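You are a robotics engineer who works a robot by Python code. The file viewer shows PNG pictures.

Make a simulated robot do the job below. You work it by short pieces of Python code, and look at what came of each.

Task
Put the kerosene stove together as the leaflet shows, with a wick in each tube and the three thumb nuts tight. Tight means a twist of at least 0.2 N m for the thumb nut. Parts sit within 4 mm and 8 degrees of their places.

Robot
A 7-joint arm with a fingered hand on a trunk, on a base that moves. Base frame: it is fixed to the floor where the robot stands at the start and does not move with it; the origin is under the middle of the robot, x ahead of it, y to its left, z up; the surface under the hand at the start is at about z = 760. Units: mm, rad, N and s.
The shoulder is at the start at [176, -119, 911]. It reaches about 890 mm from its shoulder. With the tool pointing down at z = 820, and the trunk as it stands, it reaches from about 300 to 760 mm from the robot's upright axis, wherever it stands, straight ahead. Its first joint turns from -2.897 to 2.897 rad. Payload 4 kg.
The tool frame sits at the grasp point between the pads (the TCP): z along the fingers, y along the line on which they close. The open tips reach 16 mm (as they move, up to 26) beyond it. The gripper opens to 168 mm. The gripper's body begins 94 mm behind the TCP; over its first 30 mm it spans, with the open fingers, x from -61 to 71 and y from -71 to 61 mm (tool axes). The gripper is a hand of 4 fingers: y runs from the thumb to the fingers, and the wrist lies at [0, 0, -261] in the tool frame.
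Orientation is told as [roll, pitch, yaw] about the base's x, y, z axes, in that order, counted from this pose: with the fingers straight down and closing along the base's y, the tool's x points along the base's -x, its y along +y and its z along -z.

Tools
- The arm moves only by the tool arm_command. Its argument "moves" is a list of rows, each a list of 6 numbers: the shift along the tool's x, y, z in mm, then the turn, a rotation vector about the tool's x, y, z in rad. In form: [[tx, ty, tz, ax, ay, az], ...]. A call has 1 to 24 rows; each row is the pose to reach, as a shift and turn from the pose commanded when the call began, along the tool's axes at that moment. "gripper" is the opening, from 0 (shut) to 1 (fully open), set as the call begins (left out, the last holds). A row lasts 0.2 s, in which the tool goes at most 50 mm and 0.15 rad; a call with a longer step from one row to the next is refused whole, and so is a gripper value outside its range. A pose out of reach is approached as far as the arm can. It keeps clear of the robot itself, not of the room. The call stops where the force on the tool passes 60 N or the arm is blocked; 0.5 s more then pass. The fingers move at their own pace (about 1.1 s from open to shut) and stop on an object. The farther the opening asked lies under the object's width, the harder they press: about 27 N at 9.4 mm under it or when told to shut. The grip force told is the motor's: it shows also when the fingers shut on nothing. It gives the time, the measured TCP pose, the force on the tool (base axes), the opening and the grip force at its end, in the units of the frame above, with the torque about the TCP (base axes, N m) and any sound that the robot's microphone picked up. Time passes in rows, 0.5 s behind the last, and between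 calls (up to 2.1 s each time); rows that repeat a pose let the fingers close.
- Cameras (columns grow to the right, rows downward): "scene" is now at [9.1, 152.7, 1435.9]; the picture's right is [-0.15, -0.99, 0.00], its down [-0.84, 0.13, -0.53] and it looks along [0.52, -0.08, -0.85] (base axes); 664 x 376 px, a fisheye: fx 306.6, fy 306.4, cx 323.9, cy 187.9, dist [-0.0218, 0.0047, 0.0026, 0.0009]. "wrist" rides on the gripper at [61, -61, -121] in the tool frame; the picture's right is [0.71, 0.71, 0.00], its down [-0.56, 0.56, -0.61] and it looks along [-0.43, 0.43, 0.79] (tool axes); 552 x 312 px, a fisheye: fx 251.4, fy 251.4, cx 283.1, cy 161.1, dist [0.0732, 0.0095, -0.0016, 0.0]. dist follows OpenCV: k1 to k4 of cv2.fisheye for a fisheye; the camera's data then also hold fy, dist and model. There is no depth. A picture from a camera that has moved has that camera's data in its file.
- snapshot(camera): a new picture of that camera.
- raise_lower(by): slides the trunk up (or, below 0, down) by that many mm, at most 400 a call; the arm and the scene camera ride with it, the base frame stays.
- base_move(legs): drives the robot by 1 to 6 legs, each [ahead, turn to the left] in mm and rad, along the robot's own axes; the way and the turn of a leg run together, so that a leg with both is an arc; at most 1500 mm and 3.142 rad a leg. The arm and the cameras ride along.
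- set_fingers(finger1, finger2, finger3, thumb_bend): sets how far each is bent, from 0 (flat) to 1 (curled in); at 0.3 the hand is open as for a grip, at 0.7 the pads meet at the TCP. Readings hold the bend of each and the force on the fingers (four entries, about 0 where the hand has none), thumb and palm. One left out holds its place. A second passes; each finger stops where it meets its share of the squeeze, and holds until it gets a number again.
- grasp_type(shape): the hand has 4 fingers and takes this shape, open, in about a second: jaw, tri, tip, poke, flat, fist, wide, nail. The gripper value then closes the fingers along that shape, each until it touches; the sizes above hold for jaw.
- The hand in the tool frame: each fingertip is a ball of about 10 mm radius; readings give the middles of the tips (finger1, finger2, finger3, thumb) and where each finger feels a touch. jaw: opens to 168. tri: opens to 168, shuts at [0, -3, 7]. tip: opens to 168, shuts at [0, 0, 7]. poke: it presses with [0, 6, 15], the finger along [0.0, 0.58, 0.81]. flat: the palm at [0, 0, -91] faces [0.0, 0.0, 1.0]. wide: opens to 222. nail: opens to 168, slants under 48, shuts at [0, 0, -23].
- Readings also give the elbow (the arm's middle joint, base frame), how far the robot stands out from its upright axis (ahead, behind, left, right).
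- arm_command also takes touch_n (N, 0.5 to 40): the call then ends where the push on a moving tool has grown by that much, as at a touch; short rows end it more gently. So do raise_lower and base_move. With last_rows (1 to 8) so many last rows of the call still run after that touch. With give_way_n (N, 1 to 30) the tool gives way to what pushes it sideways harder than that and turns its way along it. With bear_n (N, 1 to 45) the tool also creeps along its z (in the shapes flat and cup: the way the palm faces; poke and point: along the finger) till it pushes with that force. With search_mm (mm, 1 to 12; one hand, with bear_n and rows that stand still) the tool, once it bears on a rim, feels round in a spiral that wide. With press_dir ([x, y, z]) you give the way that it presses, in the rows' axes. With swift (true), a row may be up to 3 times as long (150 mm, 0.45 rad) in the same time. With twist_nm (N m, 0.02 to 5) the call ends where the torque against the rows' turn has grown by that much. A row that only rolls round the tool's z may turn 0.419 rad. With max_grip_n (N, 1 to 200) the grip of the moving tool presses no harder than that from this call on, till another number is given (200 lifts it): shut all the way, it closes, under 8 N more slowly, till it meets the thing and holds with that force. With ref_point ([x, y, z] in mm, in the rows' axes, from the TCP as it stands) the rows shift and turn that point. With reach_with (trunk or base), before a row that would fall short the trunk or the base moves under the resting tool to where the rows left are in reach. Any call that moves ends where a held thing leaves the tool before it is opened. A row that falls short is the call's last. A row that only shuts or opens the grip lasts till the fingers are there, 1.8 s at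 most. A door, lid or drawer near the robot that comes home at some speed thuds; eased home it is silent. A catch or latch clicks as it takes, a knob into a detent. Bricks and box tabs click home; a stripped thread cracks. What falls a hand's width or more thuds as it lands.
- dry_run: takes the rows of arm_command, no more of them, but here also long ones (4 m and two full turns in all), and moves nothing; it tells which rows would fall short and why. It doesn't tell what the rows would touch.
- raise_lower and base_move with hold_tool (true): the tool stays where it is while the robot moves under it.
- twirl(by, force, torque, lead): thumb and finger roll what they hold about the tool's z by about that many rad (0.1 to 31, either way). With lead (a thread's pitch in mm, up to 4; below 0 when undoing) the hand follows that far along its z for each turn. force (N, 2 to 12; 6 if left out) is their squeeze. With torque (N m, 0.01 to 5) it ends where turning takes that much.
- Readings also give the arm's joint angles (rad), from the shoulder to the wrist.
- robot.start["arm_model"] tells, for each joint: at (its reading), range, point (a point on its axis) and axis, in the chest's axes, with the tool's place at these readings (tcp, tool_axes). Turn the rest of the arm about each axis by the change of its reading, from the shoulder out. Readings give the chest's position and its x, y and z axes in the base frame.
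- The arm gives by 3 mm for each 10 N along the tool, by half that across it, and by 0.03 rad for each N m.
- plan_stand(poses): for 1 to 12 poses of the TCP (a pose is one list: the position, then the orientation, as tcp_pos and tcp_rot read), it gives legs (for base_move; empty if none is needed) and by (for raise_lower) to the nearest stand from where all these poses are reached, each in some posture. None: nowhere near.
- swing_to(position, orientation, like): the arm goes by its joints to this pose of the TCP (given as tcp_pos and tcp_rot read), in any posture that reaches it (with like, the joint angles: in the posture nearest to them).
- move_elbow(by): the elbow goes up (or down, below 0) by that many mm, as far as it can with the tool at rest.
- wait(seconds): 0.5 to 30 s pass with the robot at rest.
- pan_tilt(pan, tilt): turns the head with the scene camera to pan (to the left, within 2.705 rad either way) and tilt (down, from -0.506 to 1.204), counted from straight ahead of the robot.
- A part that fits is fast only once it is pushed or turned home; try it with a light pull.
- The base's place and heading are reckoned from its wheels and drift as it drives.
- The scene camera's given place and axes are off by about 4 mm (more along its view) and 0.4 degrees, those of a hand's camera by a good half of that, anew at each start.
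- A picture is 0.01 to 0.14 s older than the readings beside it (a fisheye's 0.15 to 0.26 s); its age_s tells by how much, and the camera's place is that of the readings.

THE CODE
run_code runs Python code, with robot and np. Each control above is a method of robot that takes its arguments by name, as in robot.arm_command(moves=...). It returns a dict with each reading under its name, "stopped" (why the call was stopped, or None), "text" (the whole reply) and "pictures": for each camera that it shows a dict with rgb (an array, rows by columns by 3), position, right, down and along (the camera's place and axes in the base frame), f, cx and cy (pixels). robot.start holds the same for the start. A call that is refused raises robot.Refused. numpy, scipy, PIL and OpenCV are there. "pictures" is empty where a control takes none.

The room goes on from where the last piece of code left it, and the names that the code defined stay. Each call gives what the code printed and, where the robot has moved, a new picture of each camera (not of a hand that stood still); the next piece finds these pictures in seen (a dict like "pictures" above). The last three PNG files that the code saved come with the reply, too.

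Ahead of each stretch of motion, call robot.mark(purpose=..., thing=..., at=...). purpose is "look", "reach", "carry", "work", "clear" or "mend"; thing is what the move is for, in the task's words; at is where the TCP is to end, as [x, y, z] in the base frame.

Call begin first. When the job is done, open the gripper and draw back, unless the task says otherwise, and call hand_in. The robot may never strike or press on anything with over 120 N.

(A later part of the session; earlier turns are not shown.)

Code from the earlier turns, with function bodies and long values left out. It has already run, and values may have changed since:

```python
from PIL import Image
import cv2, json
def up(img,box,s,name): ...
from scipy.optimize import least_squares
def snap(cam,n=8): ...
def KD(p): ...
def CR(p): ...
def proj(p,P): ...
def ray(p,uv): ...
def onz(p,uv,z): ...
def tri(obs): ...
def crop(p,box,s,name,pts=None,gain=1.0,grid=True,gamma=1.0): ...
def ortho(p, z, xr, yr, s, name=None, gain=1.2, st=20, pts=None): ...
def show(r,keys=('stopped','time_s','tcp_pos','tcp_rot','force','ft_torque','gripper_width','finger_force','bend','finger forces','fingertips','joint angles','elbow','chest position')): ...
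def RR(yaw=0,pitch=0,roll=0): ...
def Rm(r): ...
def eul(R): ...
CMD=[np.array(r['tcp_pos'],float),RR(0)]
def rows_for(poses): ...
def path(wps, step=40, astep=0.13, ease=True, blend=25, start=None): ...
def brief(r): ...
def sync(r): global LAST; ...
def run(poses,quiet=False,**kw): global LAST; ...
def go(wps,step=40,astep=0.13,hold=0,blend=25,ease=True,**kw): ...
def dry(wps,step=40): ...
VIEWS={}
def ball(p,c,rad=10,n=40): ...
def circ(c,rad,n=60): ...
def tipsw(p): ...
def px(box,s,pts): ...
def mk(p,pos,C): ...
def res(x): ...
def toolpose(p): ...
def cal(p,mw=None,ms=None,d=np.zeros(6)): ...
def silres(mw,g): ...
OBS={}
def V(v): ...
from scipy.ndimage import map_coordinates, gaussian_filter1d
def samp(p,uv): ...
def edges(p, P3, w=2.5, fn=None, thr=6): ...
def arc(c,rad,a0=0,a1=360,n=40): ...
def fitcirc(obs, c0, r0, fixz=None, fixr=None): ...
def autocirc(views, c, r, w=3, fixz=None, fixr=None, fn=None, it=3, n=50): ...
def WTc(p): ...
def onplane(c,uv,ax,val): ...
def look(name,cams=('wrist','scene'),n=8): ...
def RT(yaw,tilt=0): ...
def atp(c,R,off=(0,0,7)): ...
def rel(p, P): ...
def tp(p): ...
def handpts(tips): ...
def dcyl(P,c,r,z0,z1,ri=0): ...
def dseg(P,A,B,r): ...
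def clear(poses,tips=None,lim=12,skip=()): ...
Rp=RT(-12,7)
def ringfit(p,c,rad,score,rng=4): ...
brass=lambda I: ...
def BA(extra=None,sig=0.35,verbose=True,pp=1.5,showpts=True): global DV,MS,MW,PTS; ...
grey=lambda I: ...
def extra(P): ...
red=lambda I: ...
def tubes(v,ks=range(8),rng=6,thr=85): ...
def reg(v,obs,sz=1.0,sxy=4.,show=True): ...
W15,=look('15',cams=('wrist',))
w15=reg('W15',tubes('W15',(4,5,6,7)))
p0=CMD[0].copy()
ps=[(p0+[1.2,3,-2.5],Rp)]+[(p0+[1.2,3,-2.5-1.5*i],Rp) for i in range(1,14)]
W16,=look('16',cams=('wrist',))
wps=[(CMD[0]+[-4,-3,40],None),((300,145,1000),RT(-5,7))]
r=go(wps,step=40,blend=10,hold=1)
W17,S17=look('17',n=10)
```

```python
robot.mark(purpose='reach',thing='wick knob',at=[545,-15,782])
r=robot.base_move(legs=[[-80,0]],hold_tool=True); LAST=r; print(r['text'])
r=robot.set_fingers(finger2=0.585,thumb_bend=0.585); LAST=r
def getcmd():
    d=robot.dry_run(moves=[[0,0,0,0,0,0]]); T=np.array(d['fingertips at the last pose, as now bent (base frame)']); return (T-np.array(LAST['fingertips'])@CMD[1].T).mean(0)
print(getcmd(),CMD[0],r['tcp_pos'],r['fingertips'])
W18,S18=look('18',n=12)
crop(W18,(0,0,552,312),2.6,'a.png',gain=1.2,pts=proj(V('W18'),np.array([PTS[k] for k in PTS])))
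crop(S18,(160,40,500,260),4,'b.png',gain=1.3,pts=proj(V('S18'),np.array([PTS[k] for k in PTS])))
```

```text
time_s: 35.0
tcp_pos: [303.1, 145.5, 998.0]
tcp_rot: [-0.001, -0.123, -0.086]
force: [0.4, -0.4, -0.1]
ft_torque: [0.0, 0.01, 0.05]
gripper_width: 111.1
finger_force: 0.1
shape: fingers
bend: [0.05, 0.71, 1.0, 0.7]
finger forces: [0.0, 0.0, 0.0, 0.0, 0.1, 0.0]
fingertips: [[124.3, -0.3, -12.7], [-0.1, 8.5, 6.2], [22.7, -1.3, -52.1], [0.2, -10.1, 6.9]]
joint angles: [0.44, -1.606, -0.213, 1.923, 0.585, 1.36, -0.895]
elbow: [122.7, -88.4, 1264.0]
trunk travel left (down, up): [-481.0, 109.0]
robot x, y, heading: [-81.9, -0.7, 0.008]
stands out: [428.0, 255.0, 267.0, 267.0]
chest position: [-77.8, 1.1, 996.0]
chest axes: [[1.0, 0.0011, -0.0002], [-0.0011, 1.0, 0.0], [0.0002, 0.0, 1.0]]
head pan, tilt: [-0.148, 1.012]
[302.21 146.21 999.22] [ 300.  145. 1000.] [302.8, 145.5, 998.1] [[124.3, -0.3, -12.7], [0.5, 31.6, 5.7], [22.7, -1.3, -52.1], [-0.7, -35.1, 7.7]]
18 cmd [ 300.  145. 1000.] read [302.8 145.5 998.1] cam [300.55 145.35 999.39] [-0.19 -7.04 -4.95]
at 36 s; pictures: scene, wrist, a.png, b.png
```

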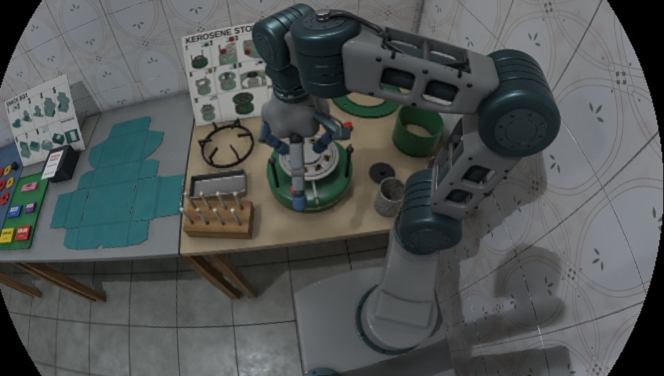

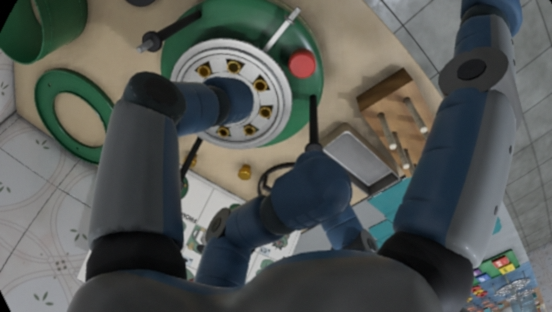

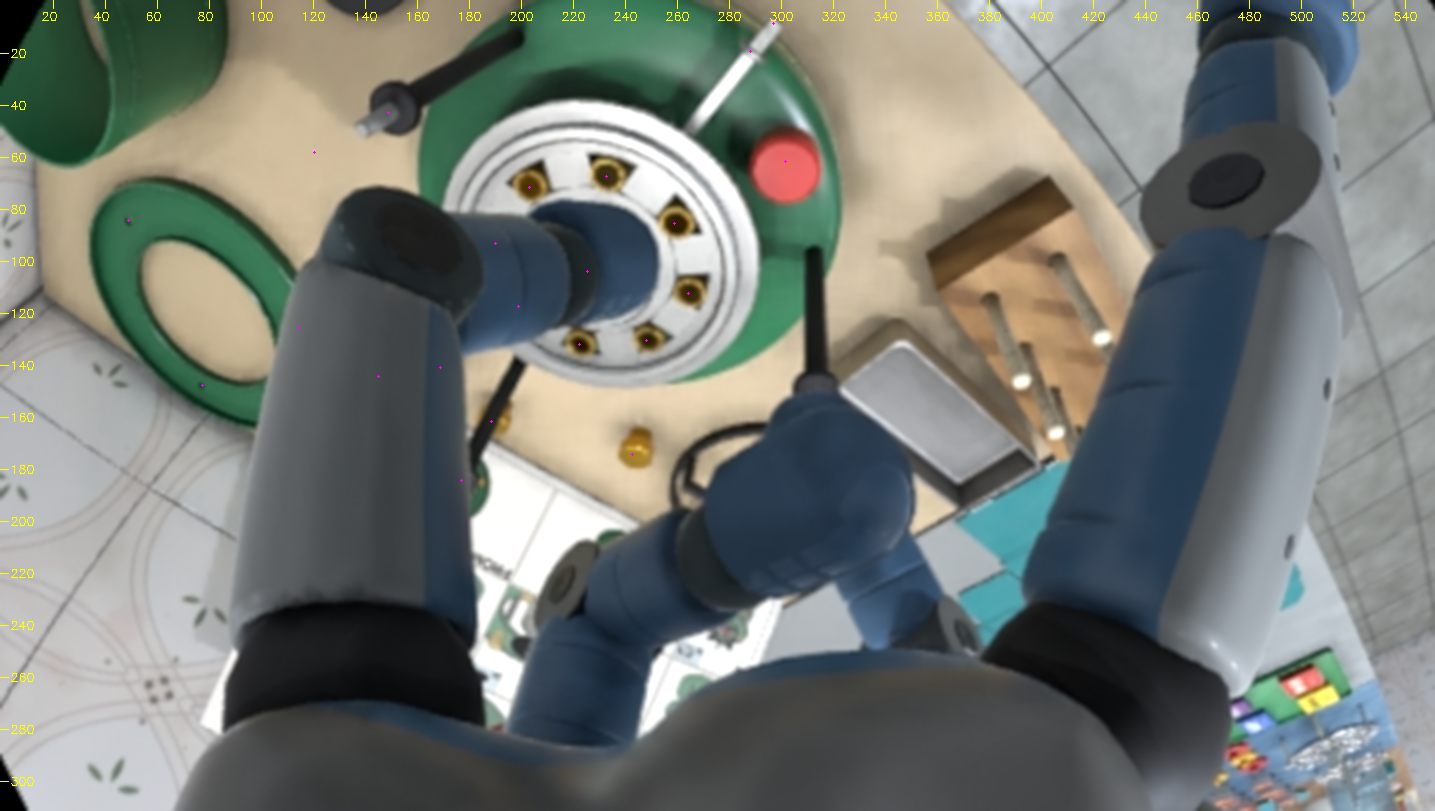

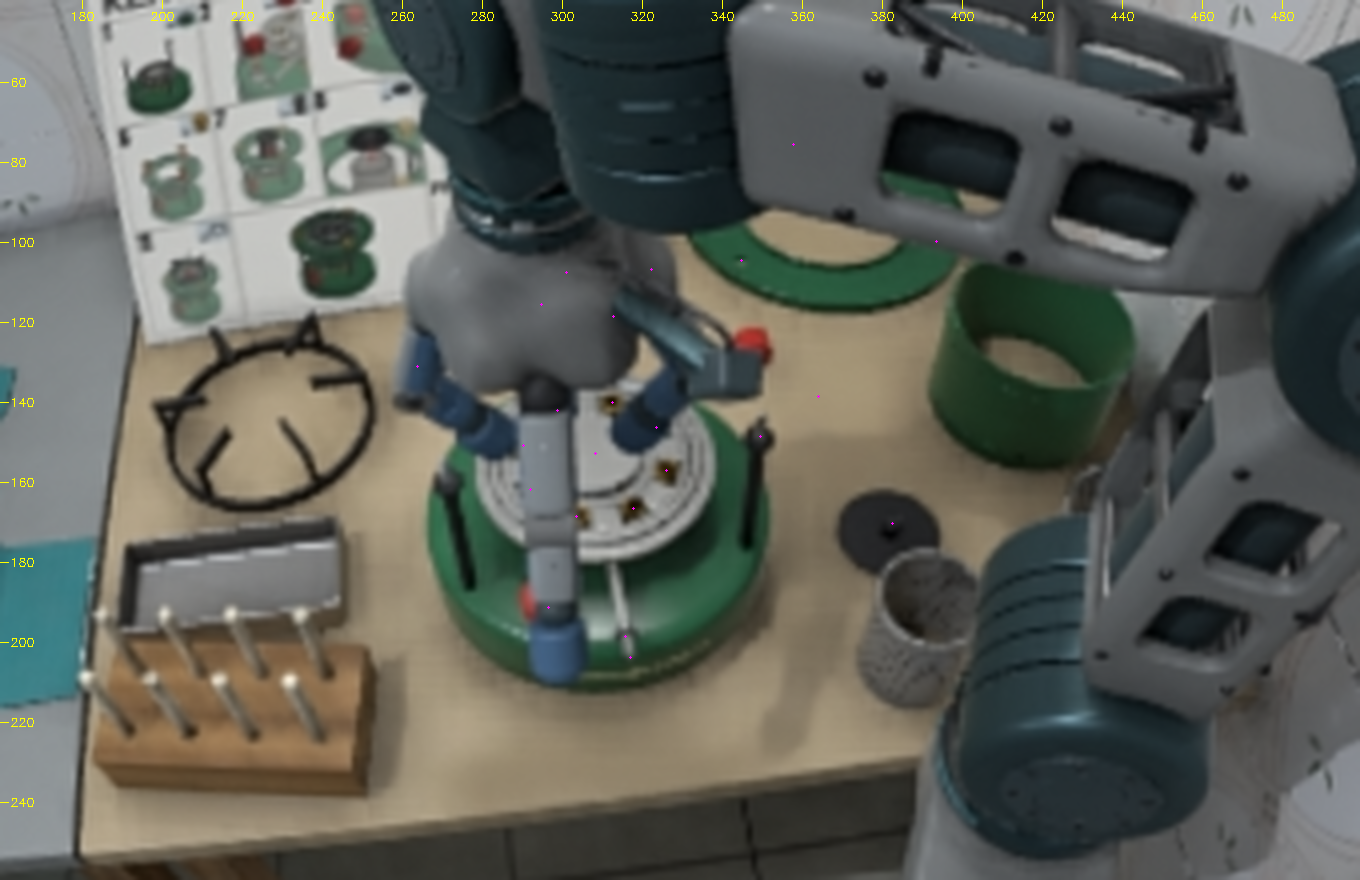

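```python
CMD[0]=getcmd(); VIEWS['W18']['cmd']=CMD[0].copy()
for v in ('W17','W18','W14'):
    for k,u in tubes(v,rng=4,thr=95).items(): OBS[k][v]=u
    print(v,[k for k in OBS if v in OBS[k]])
def tile(items,s,name,half=20,gain=1.3,gamma=0.8,ov=None):
    ims=[]
    for v,P in items:
        c=V(v); u=proj(c,P); d=np.linalg.norm(P-c['position']); h=half*c['f']/d
        n=s; g=np.linspace(-h,h,n); X,Y=np.meshgrid(u[0]+g,u[1]+g)
        im=cv2.remap(VIEWS[v]['f32'],X.astype(np.float32),Y.astype(np.float32),cv2.INTER_LANCZOS4)
        im=np.clip(255*(np.clip(im*gain,0,255)/255)**gamma,0,255).astype(np.uint8).copy(); cv2.putText(im,f'{v} {u[0]:.1f},{u[1]:.1f} h={h:.2f}',(4,14),0,.45,(255,255,0),1)
        if ov is not None:
            for q in (proj(c,ov)-u+h)/(2*h)*(n-1): cv2.circle(im,(int(round(q[0])),int(round(q[1]))),1,(255,0,255),-1)
        ims.append(im)
    w=min(len(ims),max(1,1400//s))
    while len(ims)%w: ims.append(ims[0]*0)
    Image.fromarray(np.vstack([np.hstack(ims[i:i+w]) for i in range(0,len(ims),w)])).save(name)
for v in ('W17','W15'): pass
reg('W17',{k:OBS[k]['W17'] for k in OBS if 'W17' in OBS[k]})
K0=np.array([541,-16,772.])
tile([(v,K0) for v in ('W0','W4','W5','W8','W14','W17','S0','W10')],350,'a.png',half=28)
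```

```text
W17 ['t1', 't2', 't3', 't4']
W18 ['t1', 't2', 't3', 't4', 't5', 't6', 't7']
W14 ['t5', 't6', 't7']
W17 d [ 0.27  1.42 -0.08  0.03 -0.01  0.11] tool [300.83 145.38 998.9 ] true-cmd [ 0.83  0.38 -1.1 ] res {'t1': [0.1, 0.0], 't2': [-0.0, 0.1], 't3': [0.0, -0.2], 't4': [-0.1, 0.0]}
at 36 s; pictures: scene, wrist, a.png
```

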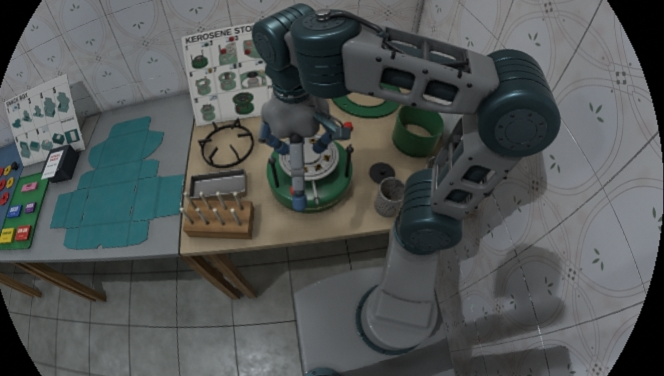

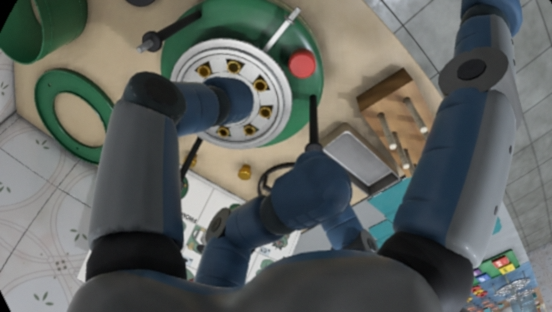

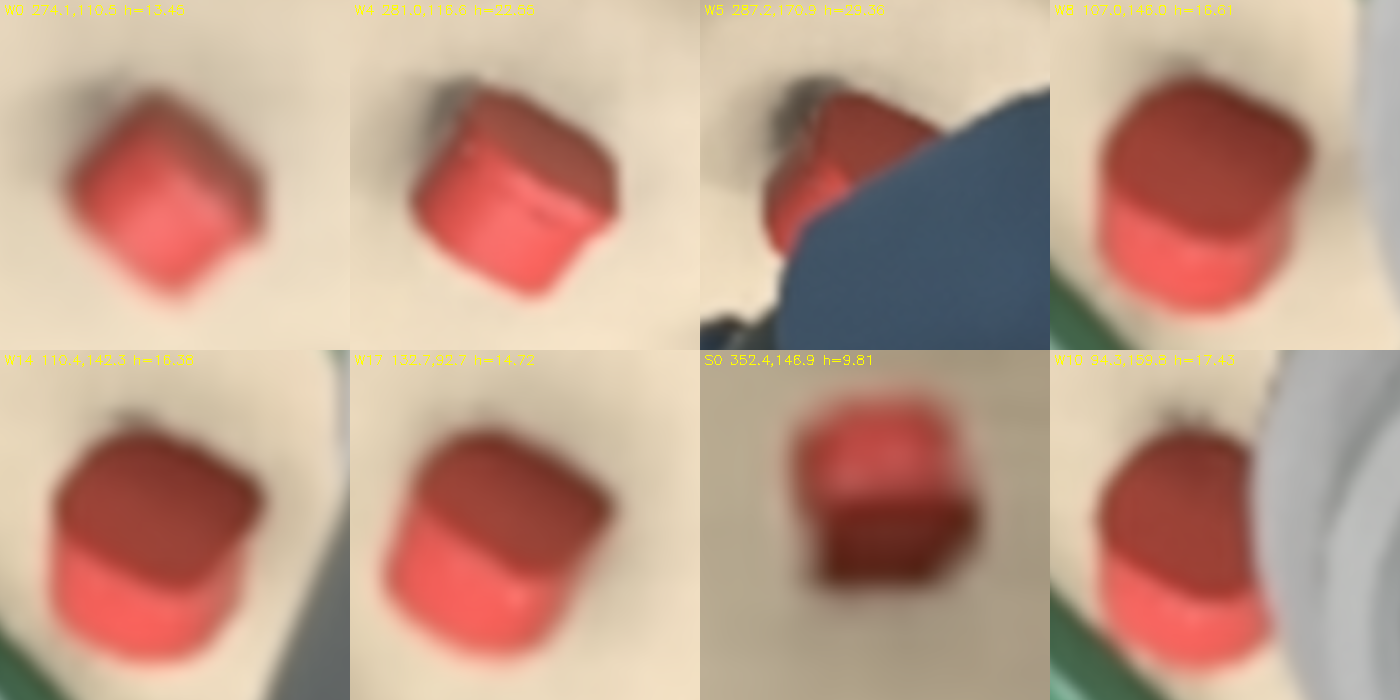

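```python
def rect(v,O,ex,ey,half,n=350,gain=1.3,gamma=.8,lab=''):
    g=np.linspace(-half,half,n); A,B=np.meshgrid(g,g); P=np.array(O,float)+A[...,None]*np.array(ex)+B[...,None]*np.array(ey)
    uv=proj(V(v),P).astype(np.float32); im=cv2.remap(VIEWS[v]['f32'],uv[...,0],uv[...,1],cv2.INTER_LANCZOS4)
    im=np.clip(255*(np.clip(im*gain,0,255)/255)**gamma,0,255).astype(np.uint8).copy()
    for a_ in range(-int(half//5)*5,int(half)+1,5):
        for b_ in range(-int(half//5)*5,int(half)+1,5): cv2.circle(im,(int((a_+half)/2/half*(n-1)),int((b_+half)/2/half*(n-1))),2 if a_==0 and b_==0 else 1,(0,255,255),-1)
    cv2.putText(im,v+lab,(4,14),0,.45,(255,255,0),1); return im
def sheet(ims,name,w=4):
    while len(ims)%w: ims.append(ims[0]*0)
    Image.fromarray(np.vstack([np.hstack(ims[i:i+w]) for i in range(0,len(ims),w)])).save(name)
sheet([rect(v,(534,-16,772),(0,-1,0),(0,0,-1),25) for v in ('W4','W8','W14','W17')]+[rect(v,(543,-16,772),(0,-1,0),(-1,0,0),25) for v in ('W0','W4','W17','S0')],'a.png')
tile([(v,np.array([265,113.7,840.])) for v in ('W8','W10','W11','W12','W14','W15','W16','W17')],350,'b.png',half=16,gain=1.2)
```

```text
at 36 s; pictures: a.png, b.png
```

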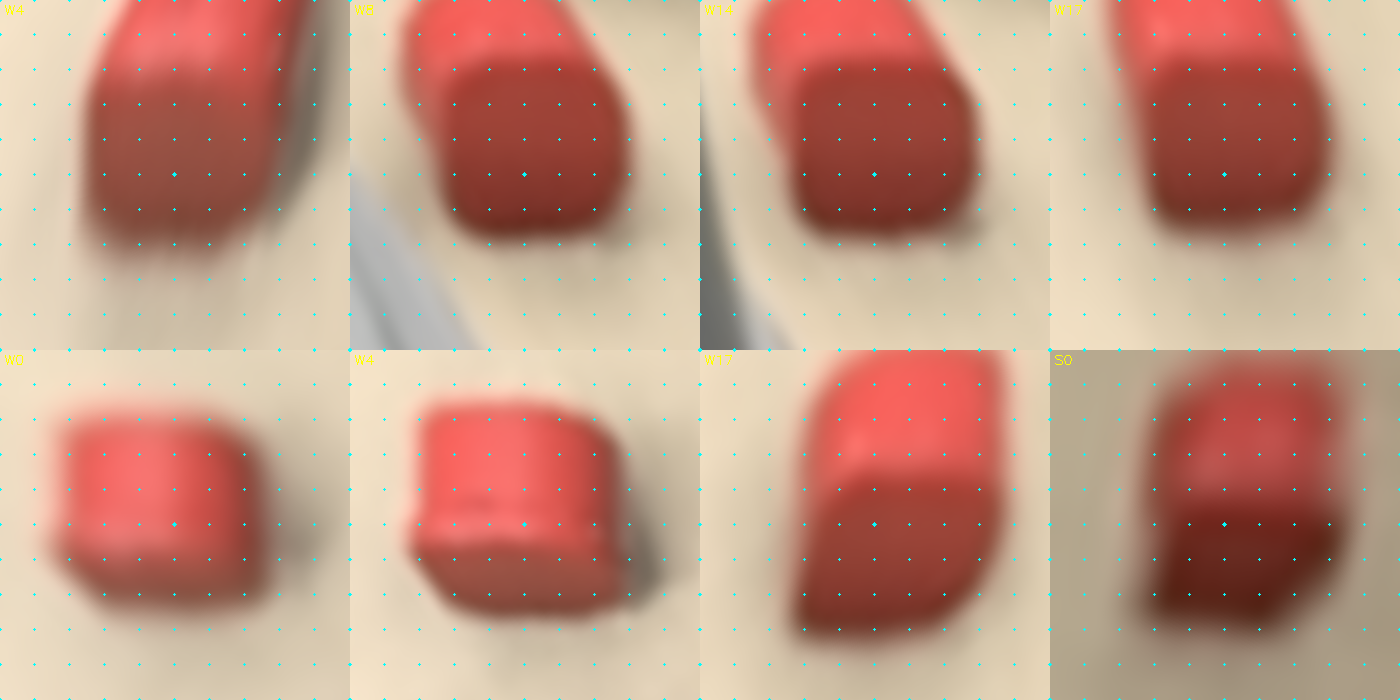

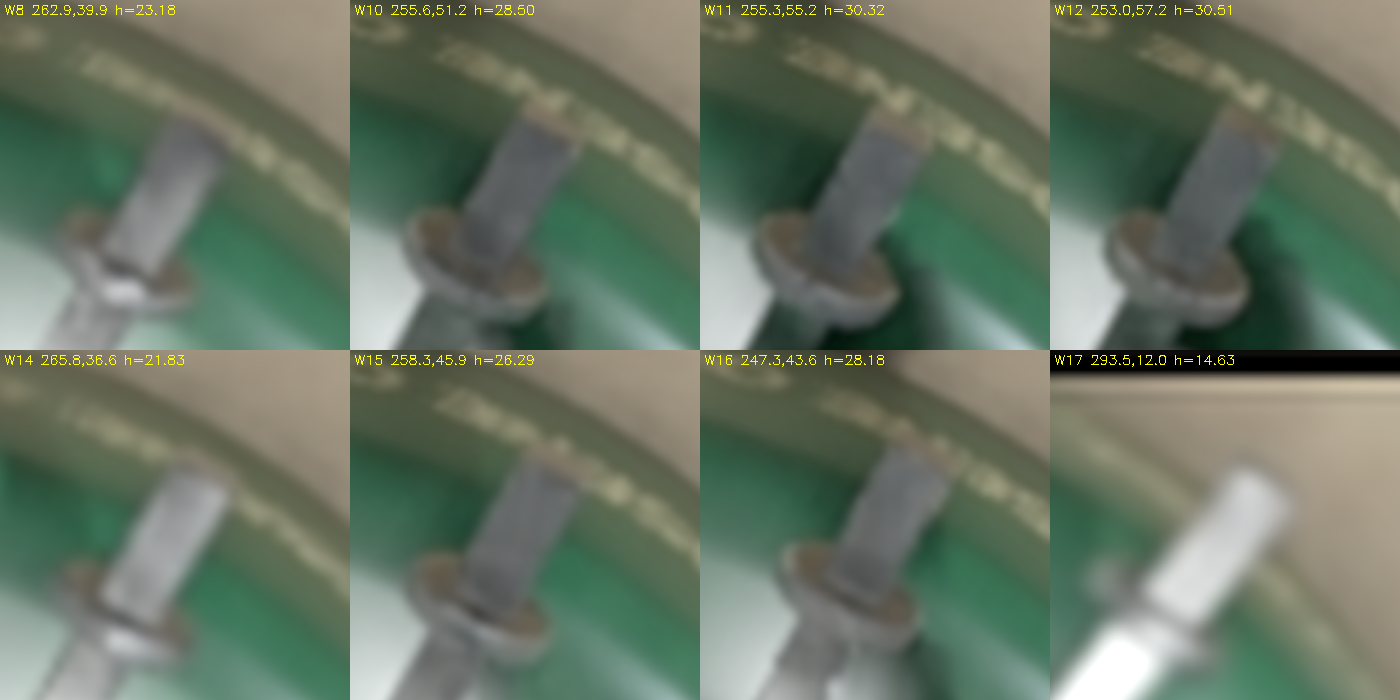

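```python
Rk=RR(2.6)
wps=[((520,0,1005),Rk),((546,-15.5,940),Rk),((546.5,-15.5,835),Rk)]
print(clear(path(wps,8,blend=30),lim=25))
r=go(wps,step=42,blend=30,hold=2)
W19,S19=look('19',n=12)
crop(W19,(0,0,552,312),2.6,'a.png',gain=1.2,pts=proj(V('W19'),np.array([PTS[k] for k in PTS])))
crop(W19,(245,80,315,145),14,'b.png',gain=1.3,gamma=.8)
```

```text
{}
t=39.2 stop=None pos=[547.4, -18.6, 834.9] rot=[ 0.  -0.1  2.6] F=[-0.3, -0.8, 0.1] T=[-0.01, 0.03, -0.04] w=115.3 gf=0.0 ff=[0.0, 0.0, 0.0, 0.0, 0.1, 0.1] | mean force=[0.54, 0.48, -0.13] | joints allow a turn about the tool's z of=[4.538, -1.571]
   cmd-meas [-0.9  3.1  0.1] q [0.688, -0.881, 0.585, 1.463, 0.0, 1.094, -1.422] elbow [280.0, -72.8, 1196.6] chest z 995.1
19 cmd [546.5 -15.5 835. ] read [547.4 -18.6 834.9] cam [546.48 -18.12 834.74] [-0.11  0.04  2.62]
at 39 s; pictures: scene, wrist, a.png, b.png
```

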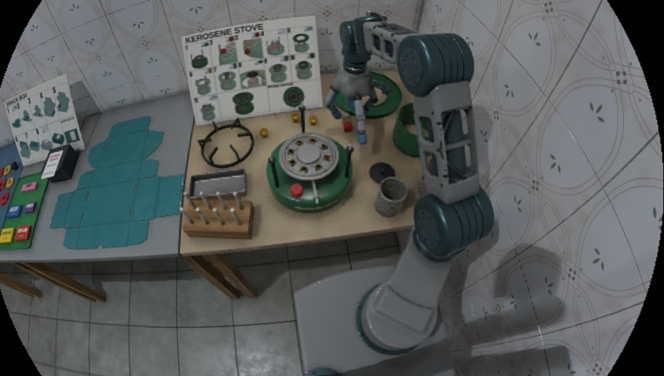

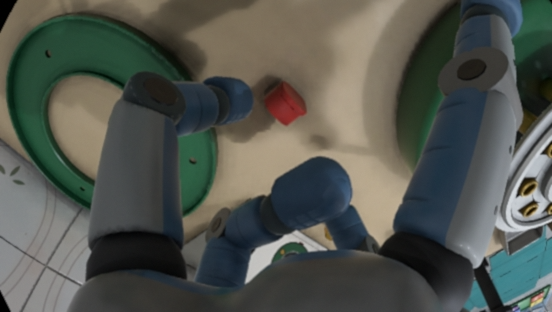

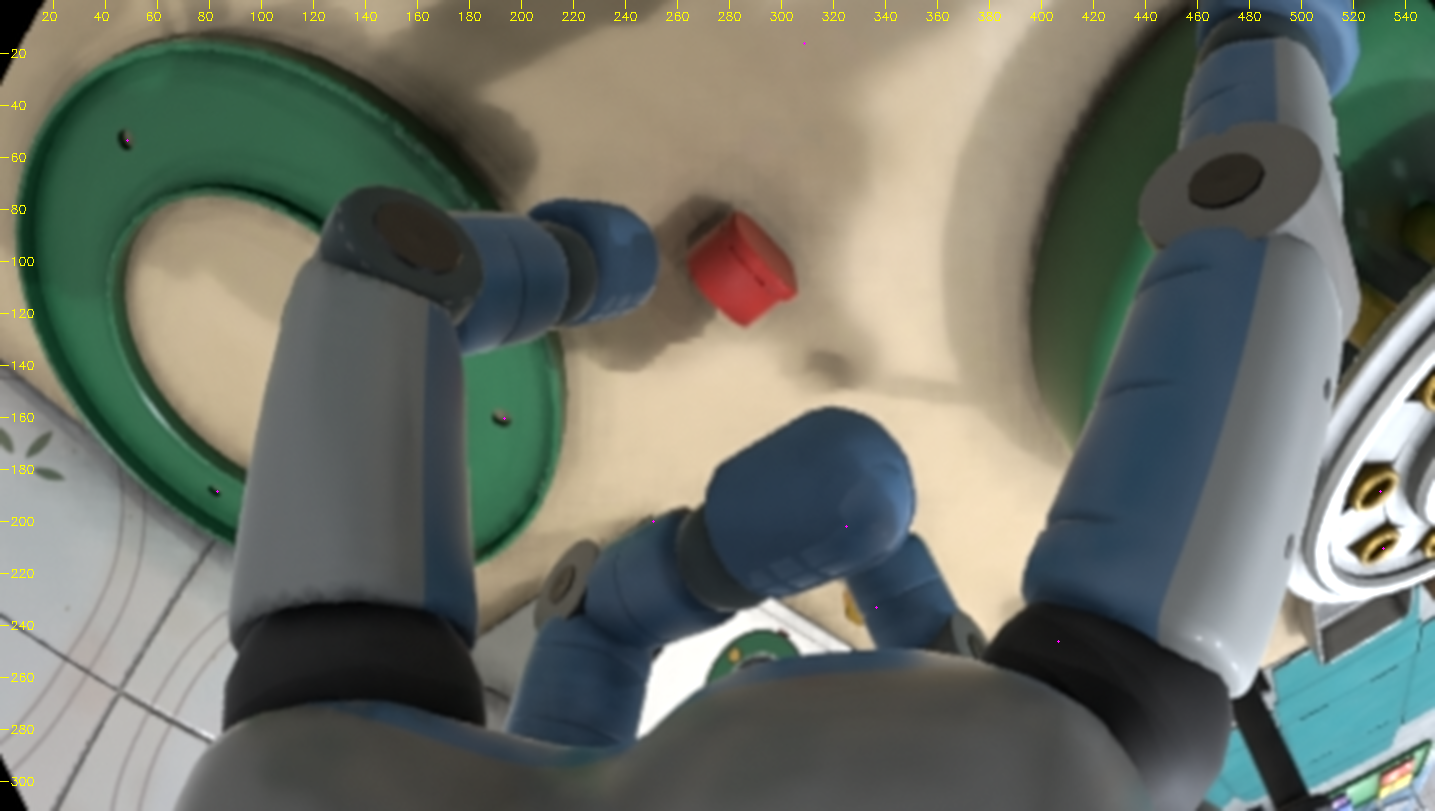

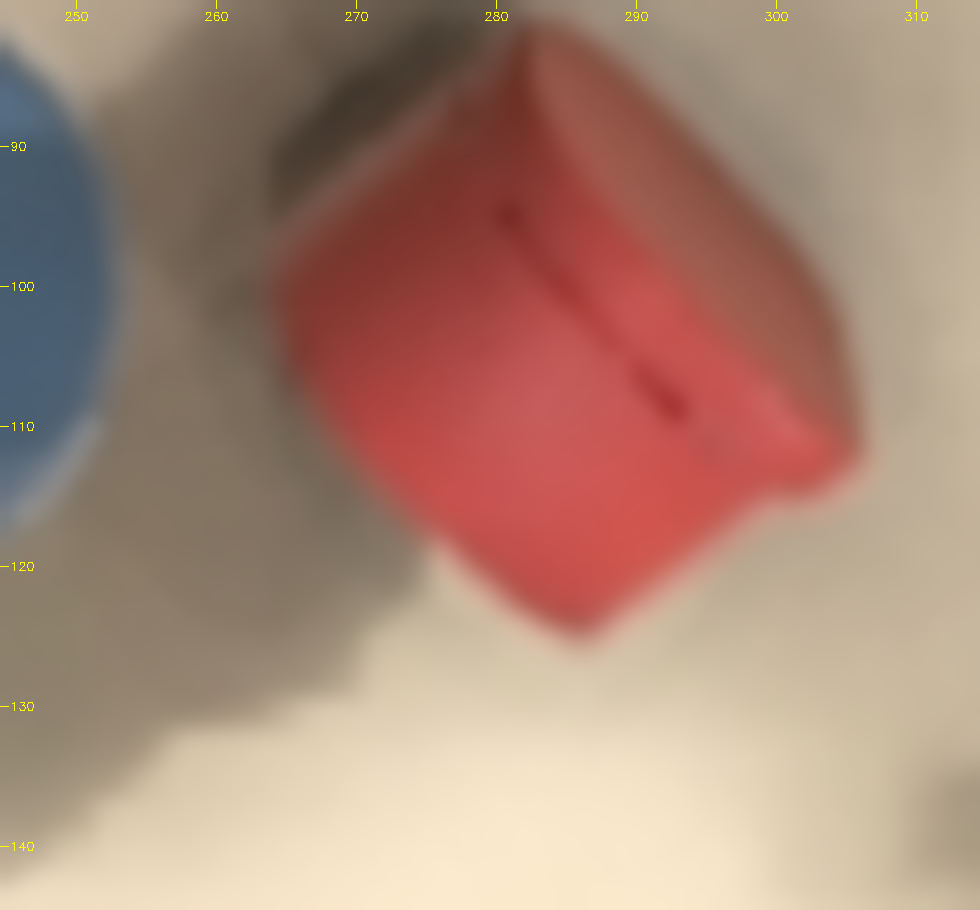

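```python
def darkspot(v,P,w=3,dark=True,ch=None):
    c=V(v); u=proj(c,P); img=VIEWS[v]['f32']; g=img.mean(2) if ch is None else ch(img)
    for it in range(4):
        X,Y=np.meshgrid(np.arange(-w,w+.01,.25)+u[0],np.arange(-w,w+.01,.25)+u[1]); I=map_coordinates(g,[Y,X],order=1)
        m=np.hypot(X-u[0],Y-u[1])<=w; bg=np.median(I[m&(np.hypot(X-u[0],Y-u[1])>w*.8)]); Wt=np.maximum((bg-I) if dark else (I-bg),0)*m; Wt=np.maximum(Wt-.25*Wt.max(),0)
        u=np.array([(X*Wt).sum(),(Y*Wt).sum()])/Wt.sum()
    return tuple(np.round(u,2))
notgreen=lambda I:I[...,1]-I[...,0]
for v,ks in (('W19',('h1','h2','h3')),('W17',('h1','h2','h3')),('W18',('h2','h3')),('W14',('h1','h2','h3'))):
    for k in ks: OBS[k][v]=darkspot(v,PTS[k],6 if v=='W19' and k!='h3' else 3.5,ch=notgreen)
OBS['t0']['W19']=tubes('W19',(0,))['t0']; OBS['t7']['W19']=tubes('W19',(7,))['t7']
for k,u in tubes('W14',(4,),thr=60).items(): OBS[k]['W14']=u
OBS['rodcol']['W14']=(259.6,47.3); OBS['rodend']['W14']=(269.3,30.6)
BA(extra)
sheet([rect(v,(546,-15,773),(0,-1,0),(-1,0,0),22,n=460) for v in ('W19','W4','W0')]+[rect(v,(537.5,-15,773),(0,-1,0),(0,0,-1),22,n=460) for v in ('W8','W14','W17')],'a.png',3)
```

```text
MW [0.34 1.06 0.67] [-0.28  0.19  0.03] MS [ -1.22  -2.9  -10.12] [-0.28  0.59 -0.36] g [98.99  6.53 12.43]
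S0 d [0.01 0.02 0.07] [-0.01  0.    0.  ]  rms 0.22 []
W0 d [-1.12  0.22  0.51] [ 0.05  0.04 -0.03]  rms 0.21 []
W10 d [ 0.78 -0.45 -0.39] [ 0.    0.03 -0.01] ('true-cmd', array([ 0.07,  0.35, -0.22])) rms 0.12 []
W11 d [ 2.73 -1.32  0.18] [ 0.    0.05 -0.02] ('true-cmd', array([ 1.82, -0.43,  1.15])) rms 0.22 []
W12 d [ 2.26 -0.72 -0.26] [0.01 0.01 0.03] ('true-cmd', array([ 0.6 , -1.05,  0.14])) rms 0.14 []
W14 d [ 0.56  0.46 -1.11] [-0.04 -1.09 -0.07] ('true-cmd', array([-0.5 , -2.13, -1.94])) rms 1.8 [('h1', [-4.2, 1.6]), ('h2', [2.2, -2.4]), ('h3', [-0.9, 5.0])]
W17 d [ 0.    1.54 -0.04] [ 0.06 -0.05  0.03] ('true-cmd', array([ 0.57,  0.49, -1.06])) rms 2.29 [('h3', [-3.7, 7.7])]
W18 d [-0.1  -0.14  1.05] [-0.04 -0.17 -0.02] ('true-cmd', array([-1.76, -1.  ,  1.22])) rms 5.95 [('h3', [-3.1, 7.0]), ('t1', [-11.9, 20.9])]
W19 d [-0.37  0.96  0.32] [-0.03  0.19  0.13] ('true-cmd', array([-0.38, -1.65,  0.06])) rms 0.39 [('h3', [0.8, -0.7])]
W4 d [2.92 0.25 0.18] [ 0.08  0.01 -0.06] ('true-cmd', array([-1.21,  1.17, -2.26])) rms 0.26 []
W5 d [0.36 0.58 0.73] [ 0.04 -0.01  0.04] ('true-cmd', array([-2.02,  0.1 , -0.28])) rms 0.1 []
W8 d [ 0.17 -0.02  1.16] [-0.05  0.1   0.02] ('true-cmd', array([-4.09,  2.32,  0.24])) rms 0.33 []
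{'cap': [487.5, -55.3, 779.8], 'nutB': [580.3, 83.6, 787.2], 'nutA': [601.9, 136.3, 787.1], 'nutC': [552.2, 233.6, 787.0], 'spreadknob': [366.6, -79.1, 784.9], 'h1': [652.3, -30.4, 765.9], 'h2': [661.0, -203.4, 766.3], 'h3': [804.3, -108.7, 765.7], 'burner': [383.8, 117.6, 872.1], 'postR': [338.7, 29.6, 928.1], 'postF': [483.8, 122.7, 928.6], 'leafcorner': [647.7, 43.9, 769.4], 't0': [426.4, 102.3, 866.9], 't1': [402.7, 77.7, 866.7], 't2': [369.1, 76.4, 866.9], 't3': [344.0, 99.8, 866.9], 't4': [342.6, 133.8, 867.1], 't5': [366.1, 159.0, 866.9], 't6': [400.4, 160.1, 867.1], 't7': [425.6, 136.7, 867.0], 'neck': [300.6, 156.6, 837.7], 'rodcol': [272.1, 114.2, 843.7], 'rodend': [258.1, 113.6, 843.7]}
at 39 s; pictures: a.png
```

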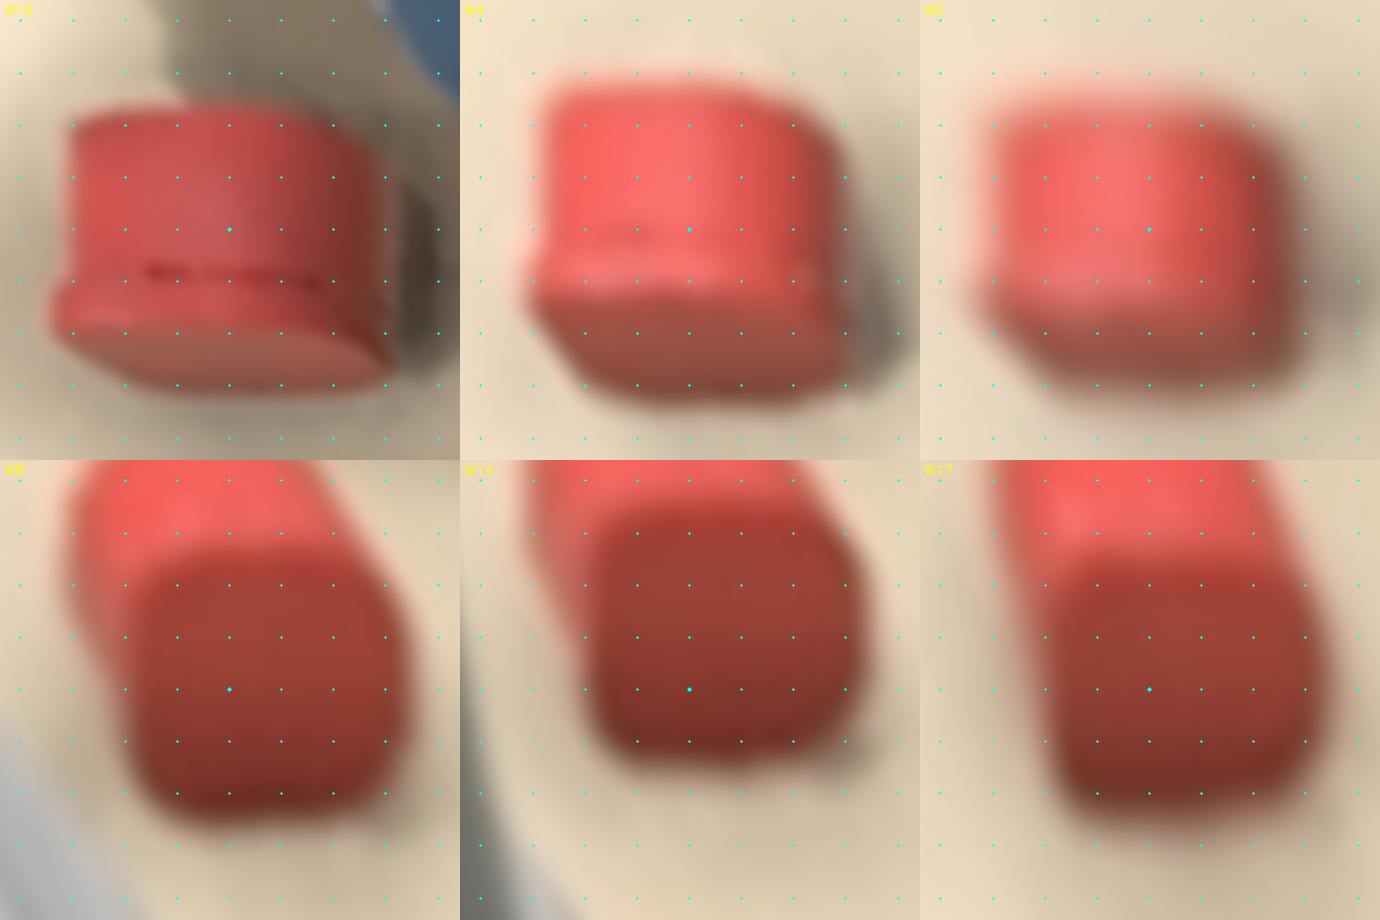

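```python
for v in ('W14','W17','W18'): OBS['h3'].pop(v,None); DV[v]=np.zeros(6)
OBS['h1'].pop('W14'); OBS['h2'].pop('W14'); OBS['t1'].pop('W18')
BA(extra)
def redmask(v,P,half=26):
    c=V(v); u=proj(c,P); h=int(half*c['f']/np.linalg.norm(P-c['position']))+2; x0,y0=int(u[0])-h,int(u[1])-h
    I=cv2.resize(VIEWS[v]['f32'][y0:y0+2*h,x0:x0+2*h],None,fx=4,fy=4,interpolation=cv2.INTER_CUBIC)
    s=(I[...,0]-I[...,1])/(I[...,0]+I[...,1]+5); m=(s>0.21).astype(np.uint8)
    cs_,_=cv2.findContours(m,cv2.RETR_EXTERNAL,cv2.CHAIN_APPROX_NONE); cc=max(cs_,key=len)[:,0]
    return (cc+.5)/4-.5+[x0,y0]
def knobpts(x):
    c=x[:3]; ya,pi_,rb,L=x[3:7]; ax=np.array([np.cos(ya)*np.cos(pi_),np.sin(ya)*np.cos(pi_),np.sin(pi_)]); e1=np.cross([0,0,1.],ax); e1/=np.linalg.norm(e1); e2=np.cross(ax,e1)
    t=np.linspace(0,2*np.pi,48,endpoint=False); ring=rb*(np.outer(np.cos(t),e1)+np.outer(np.sin(t),e2))
    return np.vstack([c+ring+ax*L/2,c+ring-ax*L/2])
def supp(uv,D): return (uv@D.T).max(0)
Dn=np.stack([np.cos(np.linspace(0,2*np.pi,48,endpoint=False)),np.sin(np.linspace(0,2*np.pi,48,endpoint=False))],1)
K0=np.array([544,-15,774.]); cont={v:redmask(v,K0) for v in ('W19','W4','W0','W8','W17','W14')}
s=least_squares(lambda x:np.concatenate([supp(proj(V(v),knobpts(x)),Dn)-supp(cont[v],Dn) for v in cont]+[[x[4]*300]]),np.r_[K0,0,0,14,22],loss='cauchy',f_scale=.4)
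KN=s.x; print(KN[:3],np.degrees(KN[3:5]),KN[5:],np.median(abs(s.fun)))
tile([(v,K0) for v in cont],460,'a.png',half=24,ov=knobpts(KN))
print(tp(V('W19'))[0])
```

```text
MW [0.09 1.27 0.56] [-0.14  0.2   0.02] MS [ -2.22  -1.81 -10.19] [-0.22  0.68 -0.4 ] g [99.02  6.76 12.37]
S0 d [-0.    0.03  0.06] [-0.01  0.    0.  ]  rms 0.22 []
W0 d [-1.14  0.28  0.9 ] [ 0.05 -0.02 -0.02]  rms 0.17 []
W10 d [ 0.54 -0.48 -0.49] [-0.01  0.03 -0.01] ('true-cmd', array([-0.17,  0.32, -0.32])) rms 0.13 []
W11 d [ 2.47 -1.37  0.08] [-0.01  0.05 -0.02] ('true-cmd', array([ 1.56, -0.48,  1.05])) rms 0.22 []
W12 d [ 1.99 -0.77 -0.36] [0.   0.01 0.04] ('true-cmd', array([ 0.34, -1.1 ,  0.04])) rms 0.14 []
W14 d [0.88 0.39 0.25] [ 0.01 -0.01 -0.01] ('true-cmd', array([-0.18, -2.2 , -0.58])) rms 0.2 []
W17 d [0.16 1.62 0.08] [0.06 0.04 0.04] ('true-cmd', array([ 0.73,  0.58, -0.95])) rms 0.08 []
W18 d [0.59 0.18 0.09] [-0.03  0.   -0.05] ('true-cmd', array([-1.07, -0.68,  0.26])) rms 0.08 []
W19 d [-0.71  0.87  0.3 ] [-0.01  0.01  0.06] ('true-cmd', array([-0.73, -1.75,  0.04])) rms 0.07 []
W4 d [2.98 0.08 0.29] [ 0.08 -0.02 -0.04] ('true-cmd', array([-1.15,  0.99, -2.16])) rms 0.25 []
W5 d [0.3  0.37 0.64] [ 0.01 -0.03  0.06] ('true-cmd', array([-2.07, -0.1 , -0.37])) rms 0.08 []
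W8 d [-0.02  0.06  0.7 ] [-0.13 -0.03 -0.01] ('true-cmd', array([-4.28,  2.39, -0.22])) rms 0.27 []
{'cap': [487.4, -55.6, 779.7], 'nutB': [580.1, 83.3, 787.0], 'nutA': [601.7, 136.0, 786.9], 'nutC': [551.9, 233.3, 786.8], 'spreadknob': [366.5, -79.4, 784.7], 'h1': [651.4, -30.8, 766.8], 'h2': [660.0, -203.2, 766.8], 'h3': [805.2, -109.6, 766.8], 'burner': [383.5, 117.6, 871.8], 'postR': [338.5, 29.7, 927.8], 'postF': [483.6, 122.7, 928.3], 'leafcorner': [647.6, 43.7, 768.8], 't0': [426.3, 102.2, 866.6], 't1': [402.8, 77.4, 866.5], 't2': [368.9, 76.4, 866.6], 't3': [343.7, 99.8, 866.5], 't4': [342.4, 133.8, 866.8], 't5': [365.8, 159.0, 866.5], 't6': [399.8, 160.0, 866.6], 't7': [425.3, 136.8, 866.4], 'neck': [300.3, 156.5, 837.4], 'rodcol': [271.8, 114.1, 843.7], 'rodend': [257.8, 113.5, 843.7]}
[541.65 -17.09 777.59] [-1.32  0.01] [14.   18.41] 0.2572959209586889
[545.77 -17.25 835.04]
at 39 s; pictures: a.png
```

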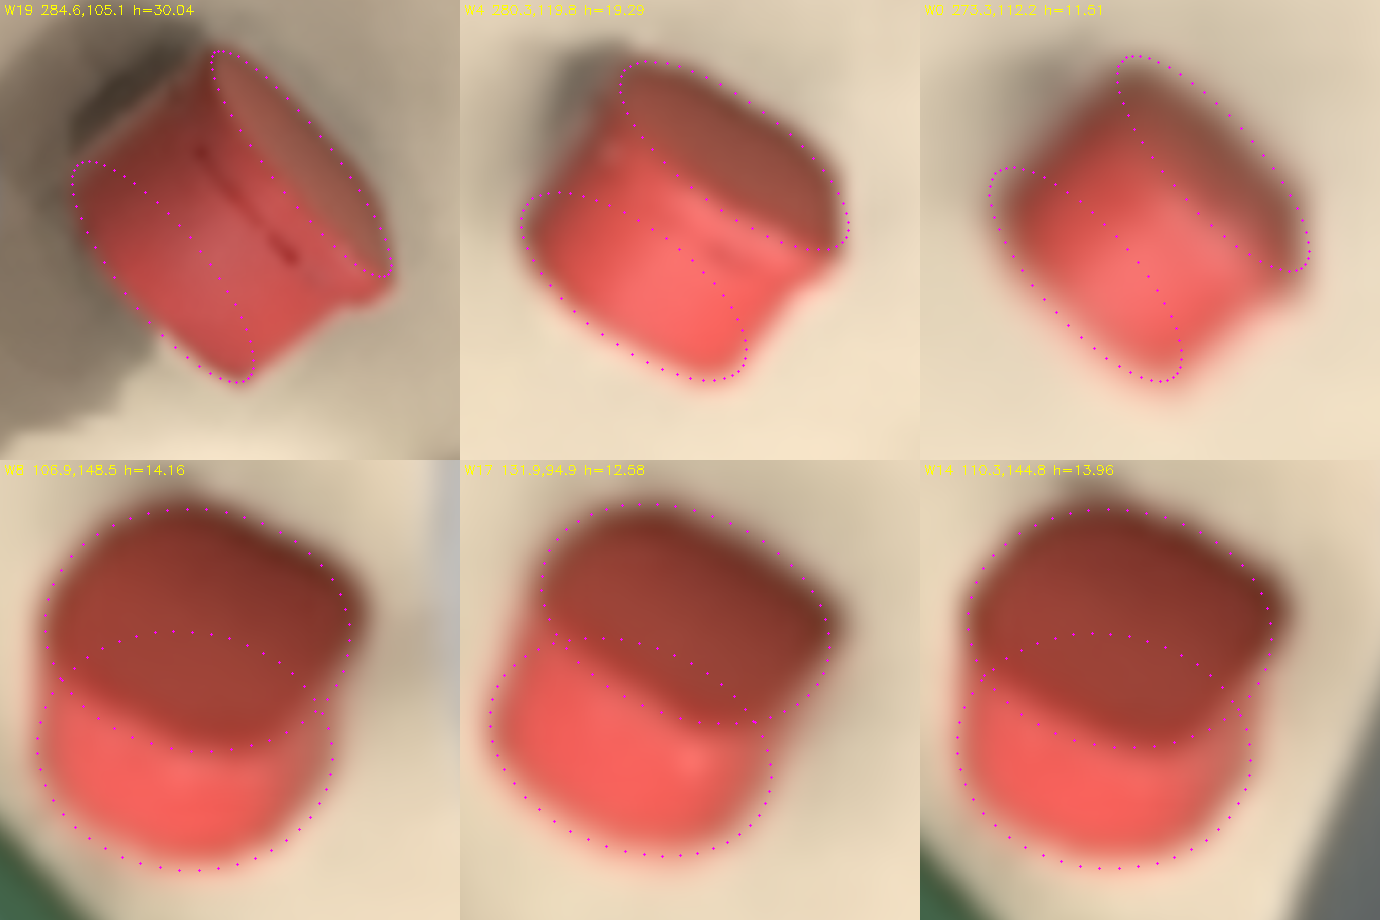

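```python
Rk=RR(-1)
r=go([((544,-16.2,800),Rk),((544,-16.2,782.5),Rk)],step=18,blend=6,hold=2)
W20,=look('20',cams=('wrist',))
w20=V('W20')
def fitknob(v,x0,free=(0,1,3),P=None):
    cc=redmask(v,x0[:3]); sp=supp(cc,Dn)
    def rs(y):
        x=x0.copy(); x[list(free)]=y; return supp(proj(V(v),knobpts(x)),Dn)-sp
    s=least_squares(rs,x0[list(free)],loss='cauchy',f_scale=.5); x=x0.copy(); x[list(free)]=s.x; return x,np.median(abs(s.fun))
x,e=fitknob('W20',KN); print(x[:3],np.degrees(x[3]),e,'in tool',rel(w20,x[:3]))
crop(W20,(200,70,380,230),6,'a.png',gain=1.3,pts=proj(w20,knobpts(x)))
```

```text
t=40.7 stop=None pos=[544.0, -19.4, 782.9] rot=[-0.1  0.1 -0.9] F=[1.8, -0.8, 0.6] T=[-0.01, -0.01, 0.02] w=115.3 gf=0.1 ff=[0.0, 0.1, 0.0, 0.1, 0.1, 0.0] | mean force=[-0.06, -0.42, 0.09] | joints allow a turn about the tool's z of=[4.538, -1.571]
   cmd-meas [ 0.   3.2 -0.4] q [0.696, -0.892, 0.663, 1.529, 0.002, 0.949, -1.361] elbow [294.0, -71.1, 1178.4] chest z 995.1
20 cmd [544.  -16.2 782.5] read [544.  -19.4 782.9] cam [543.46 -19.57 781.75] [-0.13  0.11 -0.85]
[542.4  -18.34 777.59] 2.1305742041444238 0.32790608341870353 in tool [1.07 1.22 4.17]
at 41 s; pictures: scene, wrist, a.png
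```

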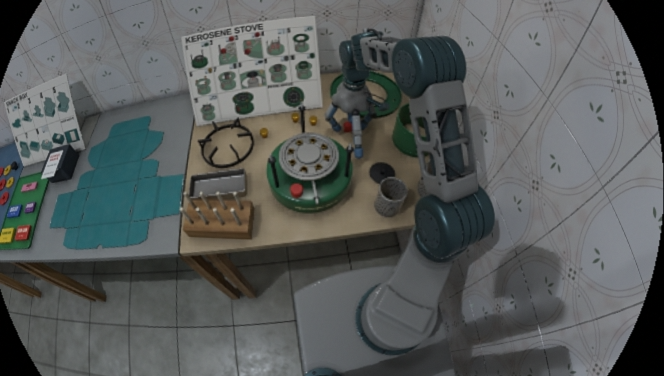

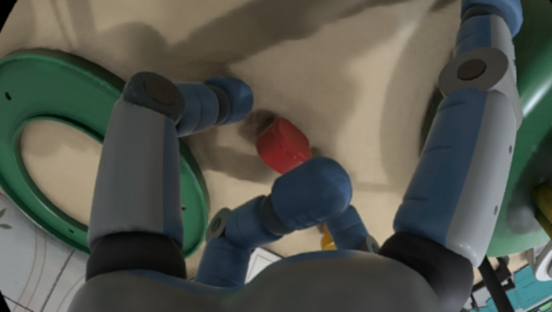

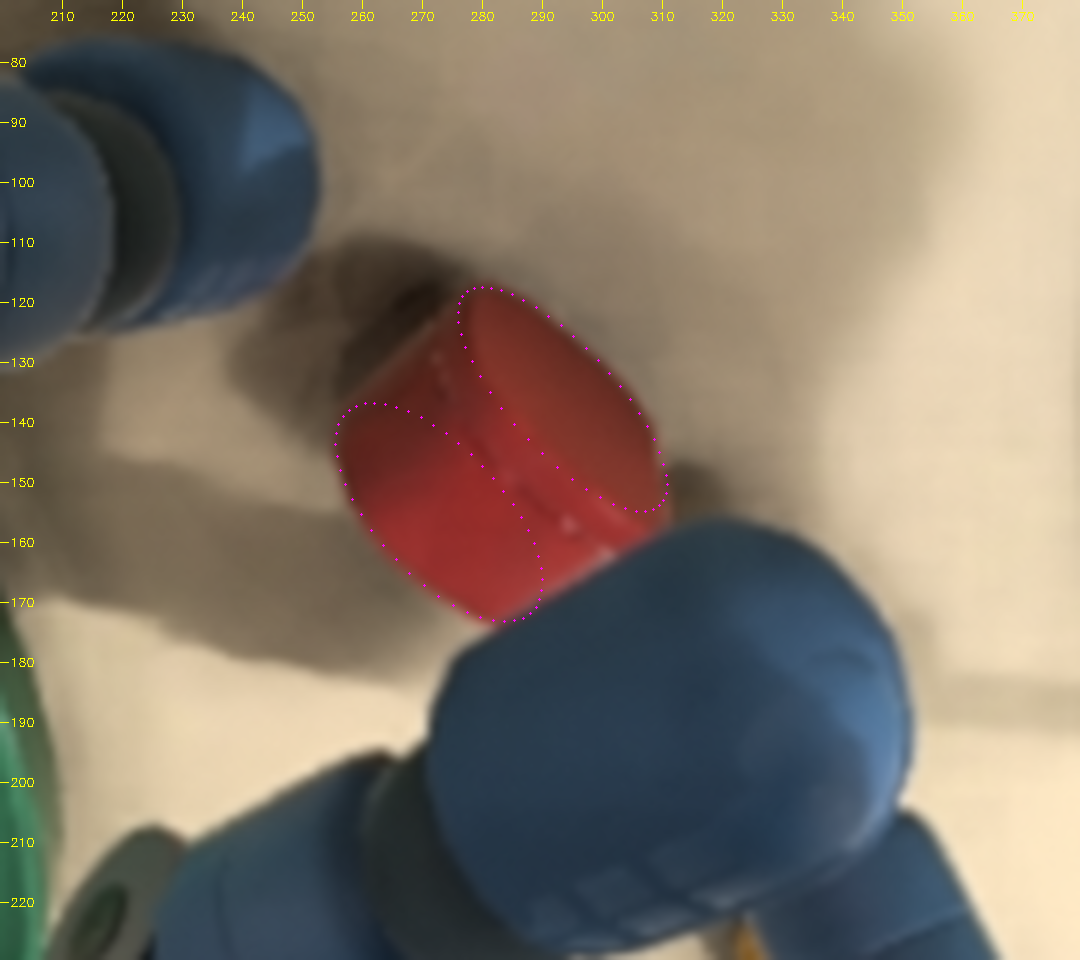

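```python
r=robot.set_fingers(finger2=0.688,thumb_bend=0.661); LAST=r; brief(r); print(r['bend'],r['fingertips'])
W21,=look('21',cams=('wrist',))
w21=V('W21')
crop(W21,(200,70,380,230),6,'a.png',gain=1.3,pts=proj(w20,knobpts(x)))
```

```text
t=42.0 stop=None pos=[543.8, -19.2, 783.3] rot=[-0.1  0.  -0.9] F=[-0.1, -0.2, 2.2] T=[0.06, 0.0, -0.01] w=112.1 gf=5.9 ff=[0.1, 6.2, 0.0, 0.0, 6.4, 0.1] | mean force=[-0.05, 0.21, 0.91] | touch=[None, [0.3, 16.4, 10.0], None, [0.1, -11.8, 7.5]]
[0.05, 0.62, 1.0, 0.67] [[124.3, -0.3, -12.7], [0.3, 23.9, 9.4], [22.7, -1.3, -52.1], [-0.4, -19.8, 8.1]]
21 cmd [544.  -16.2 782.5] read [543.8 -19.2 783.3] cam [543.44 -18.7  782.76] [ 0.03  0.06 -0.81]
at 42 s; pictures: scene, wrist, a.png
```

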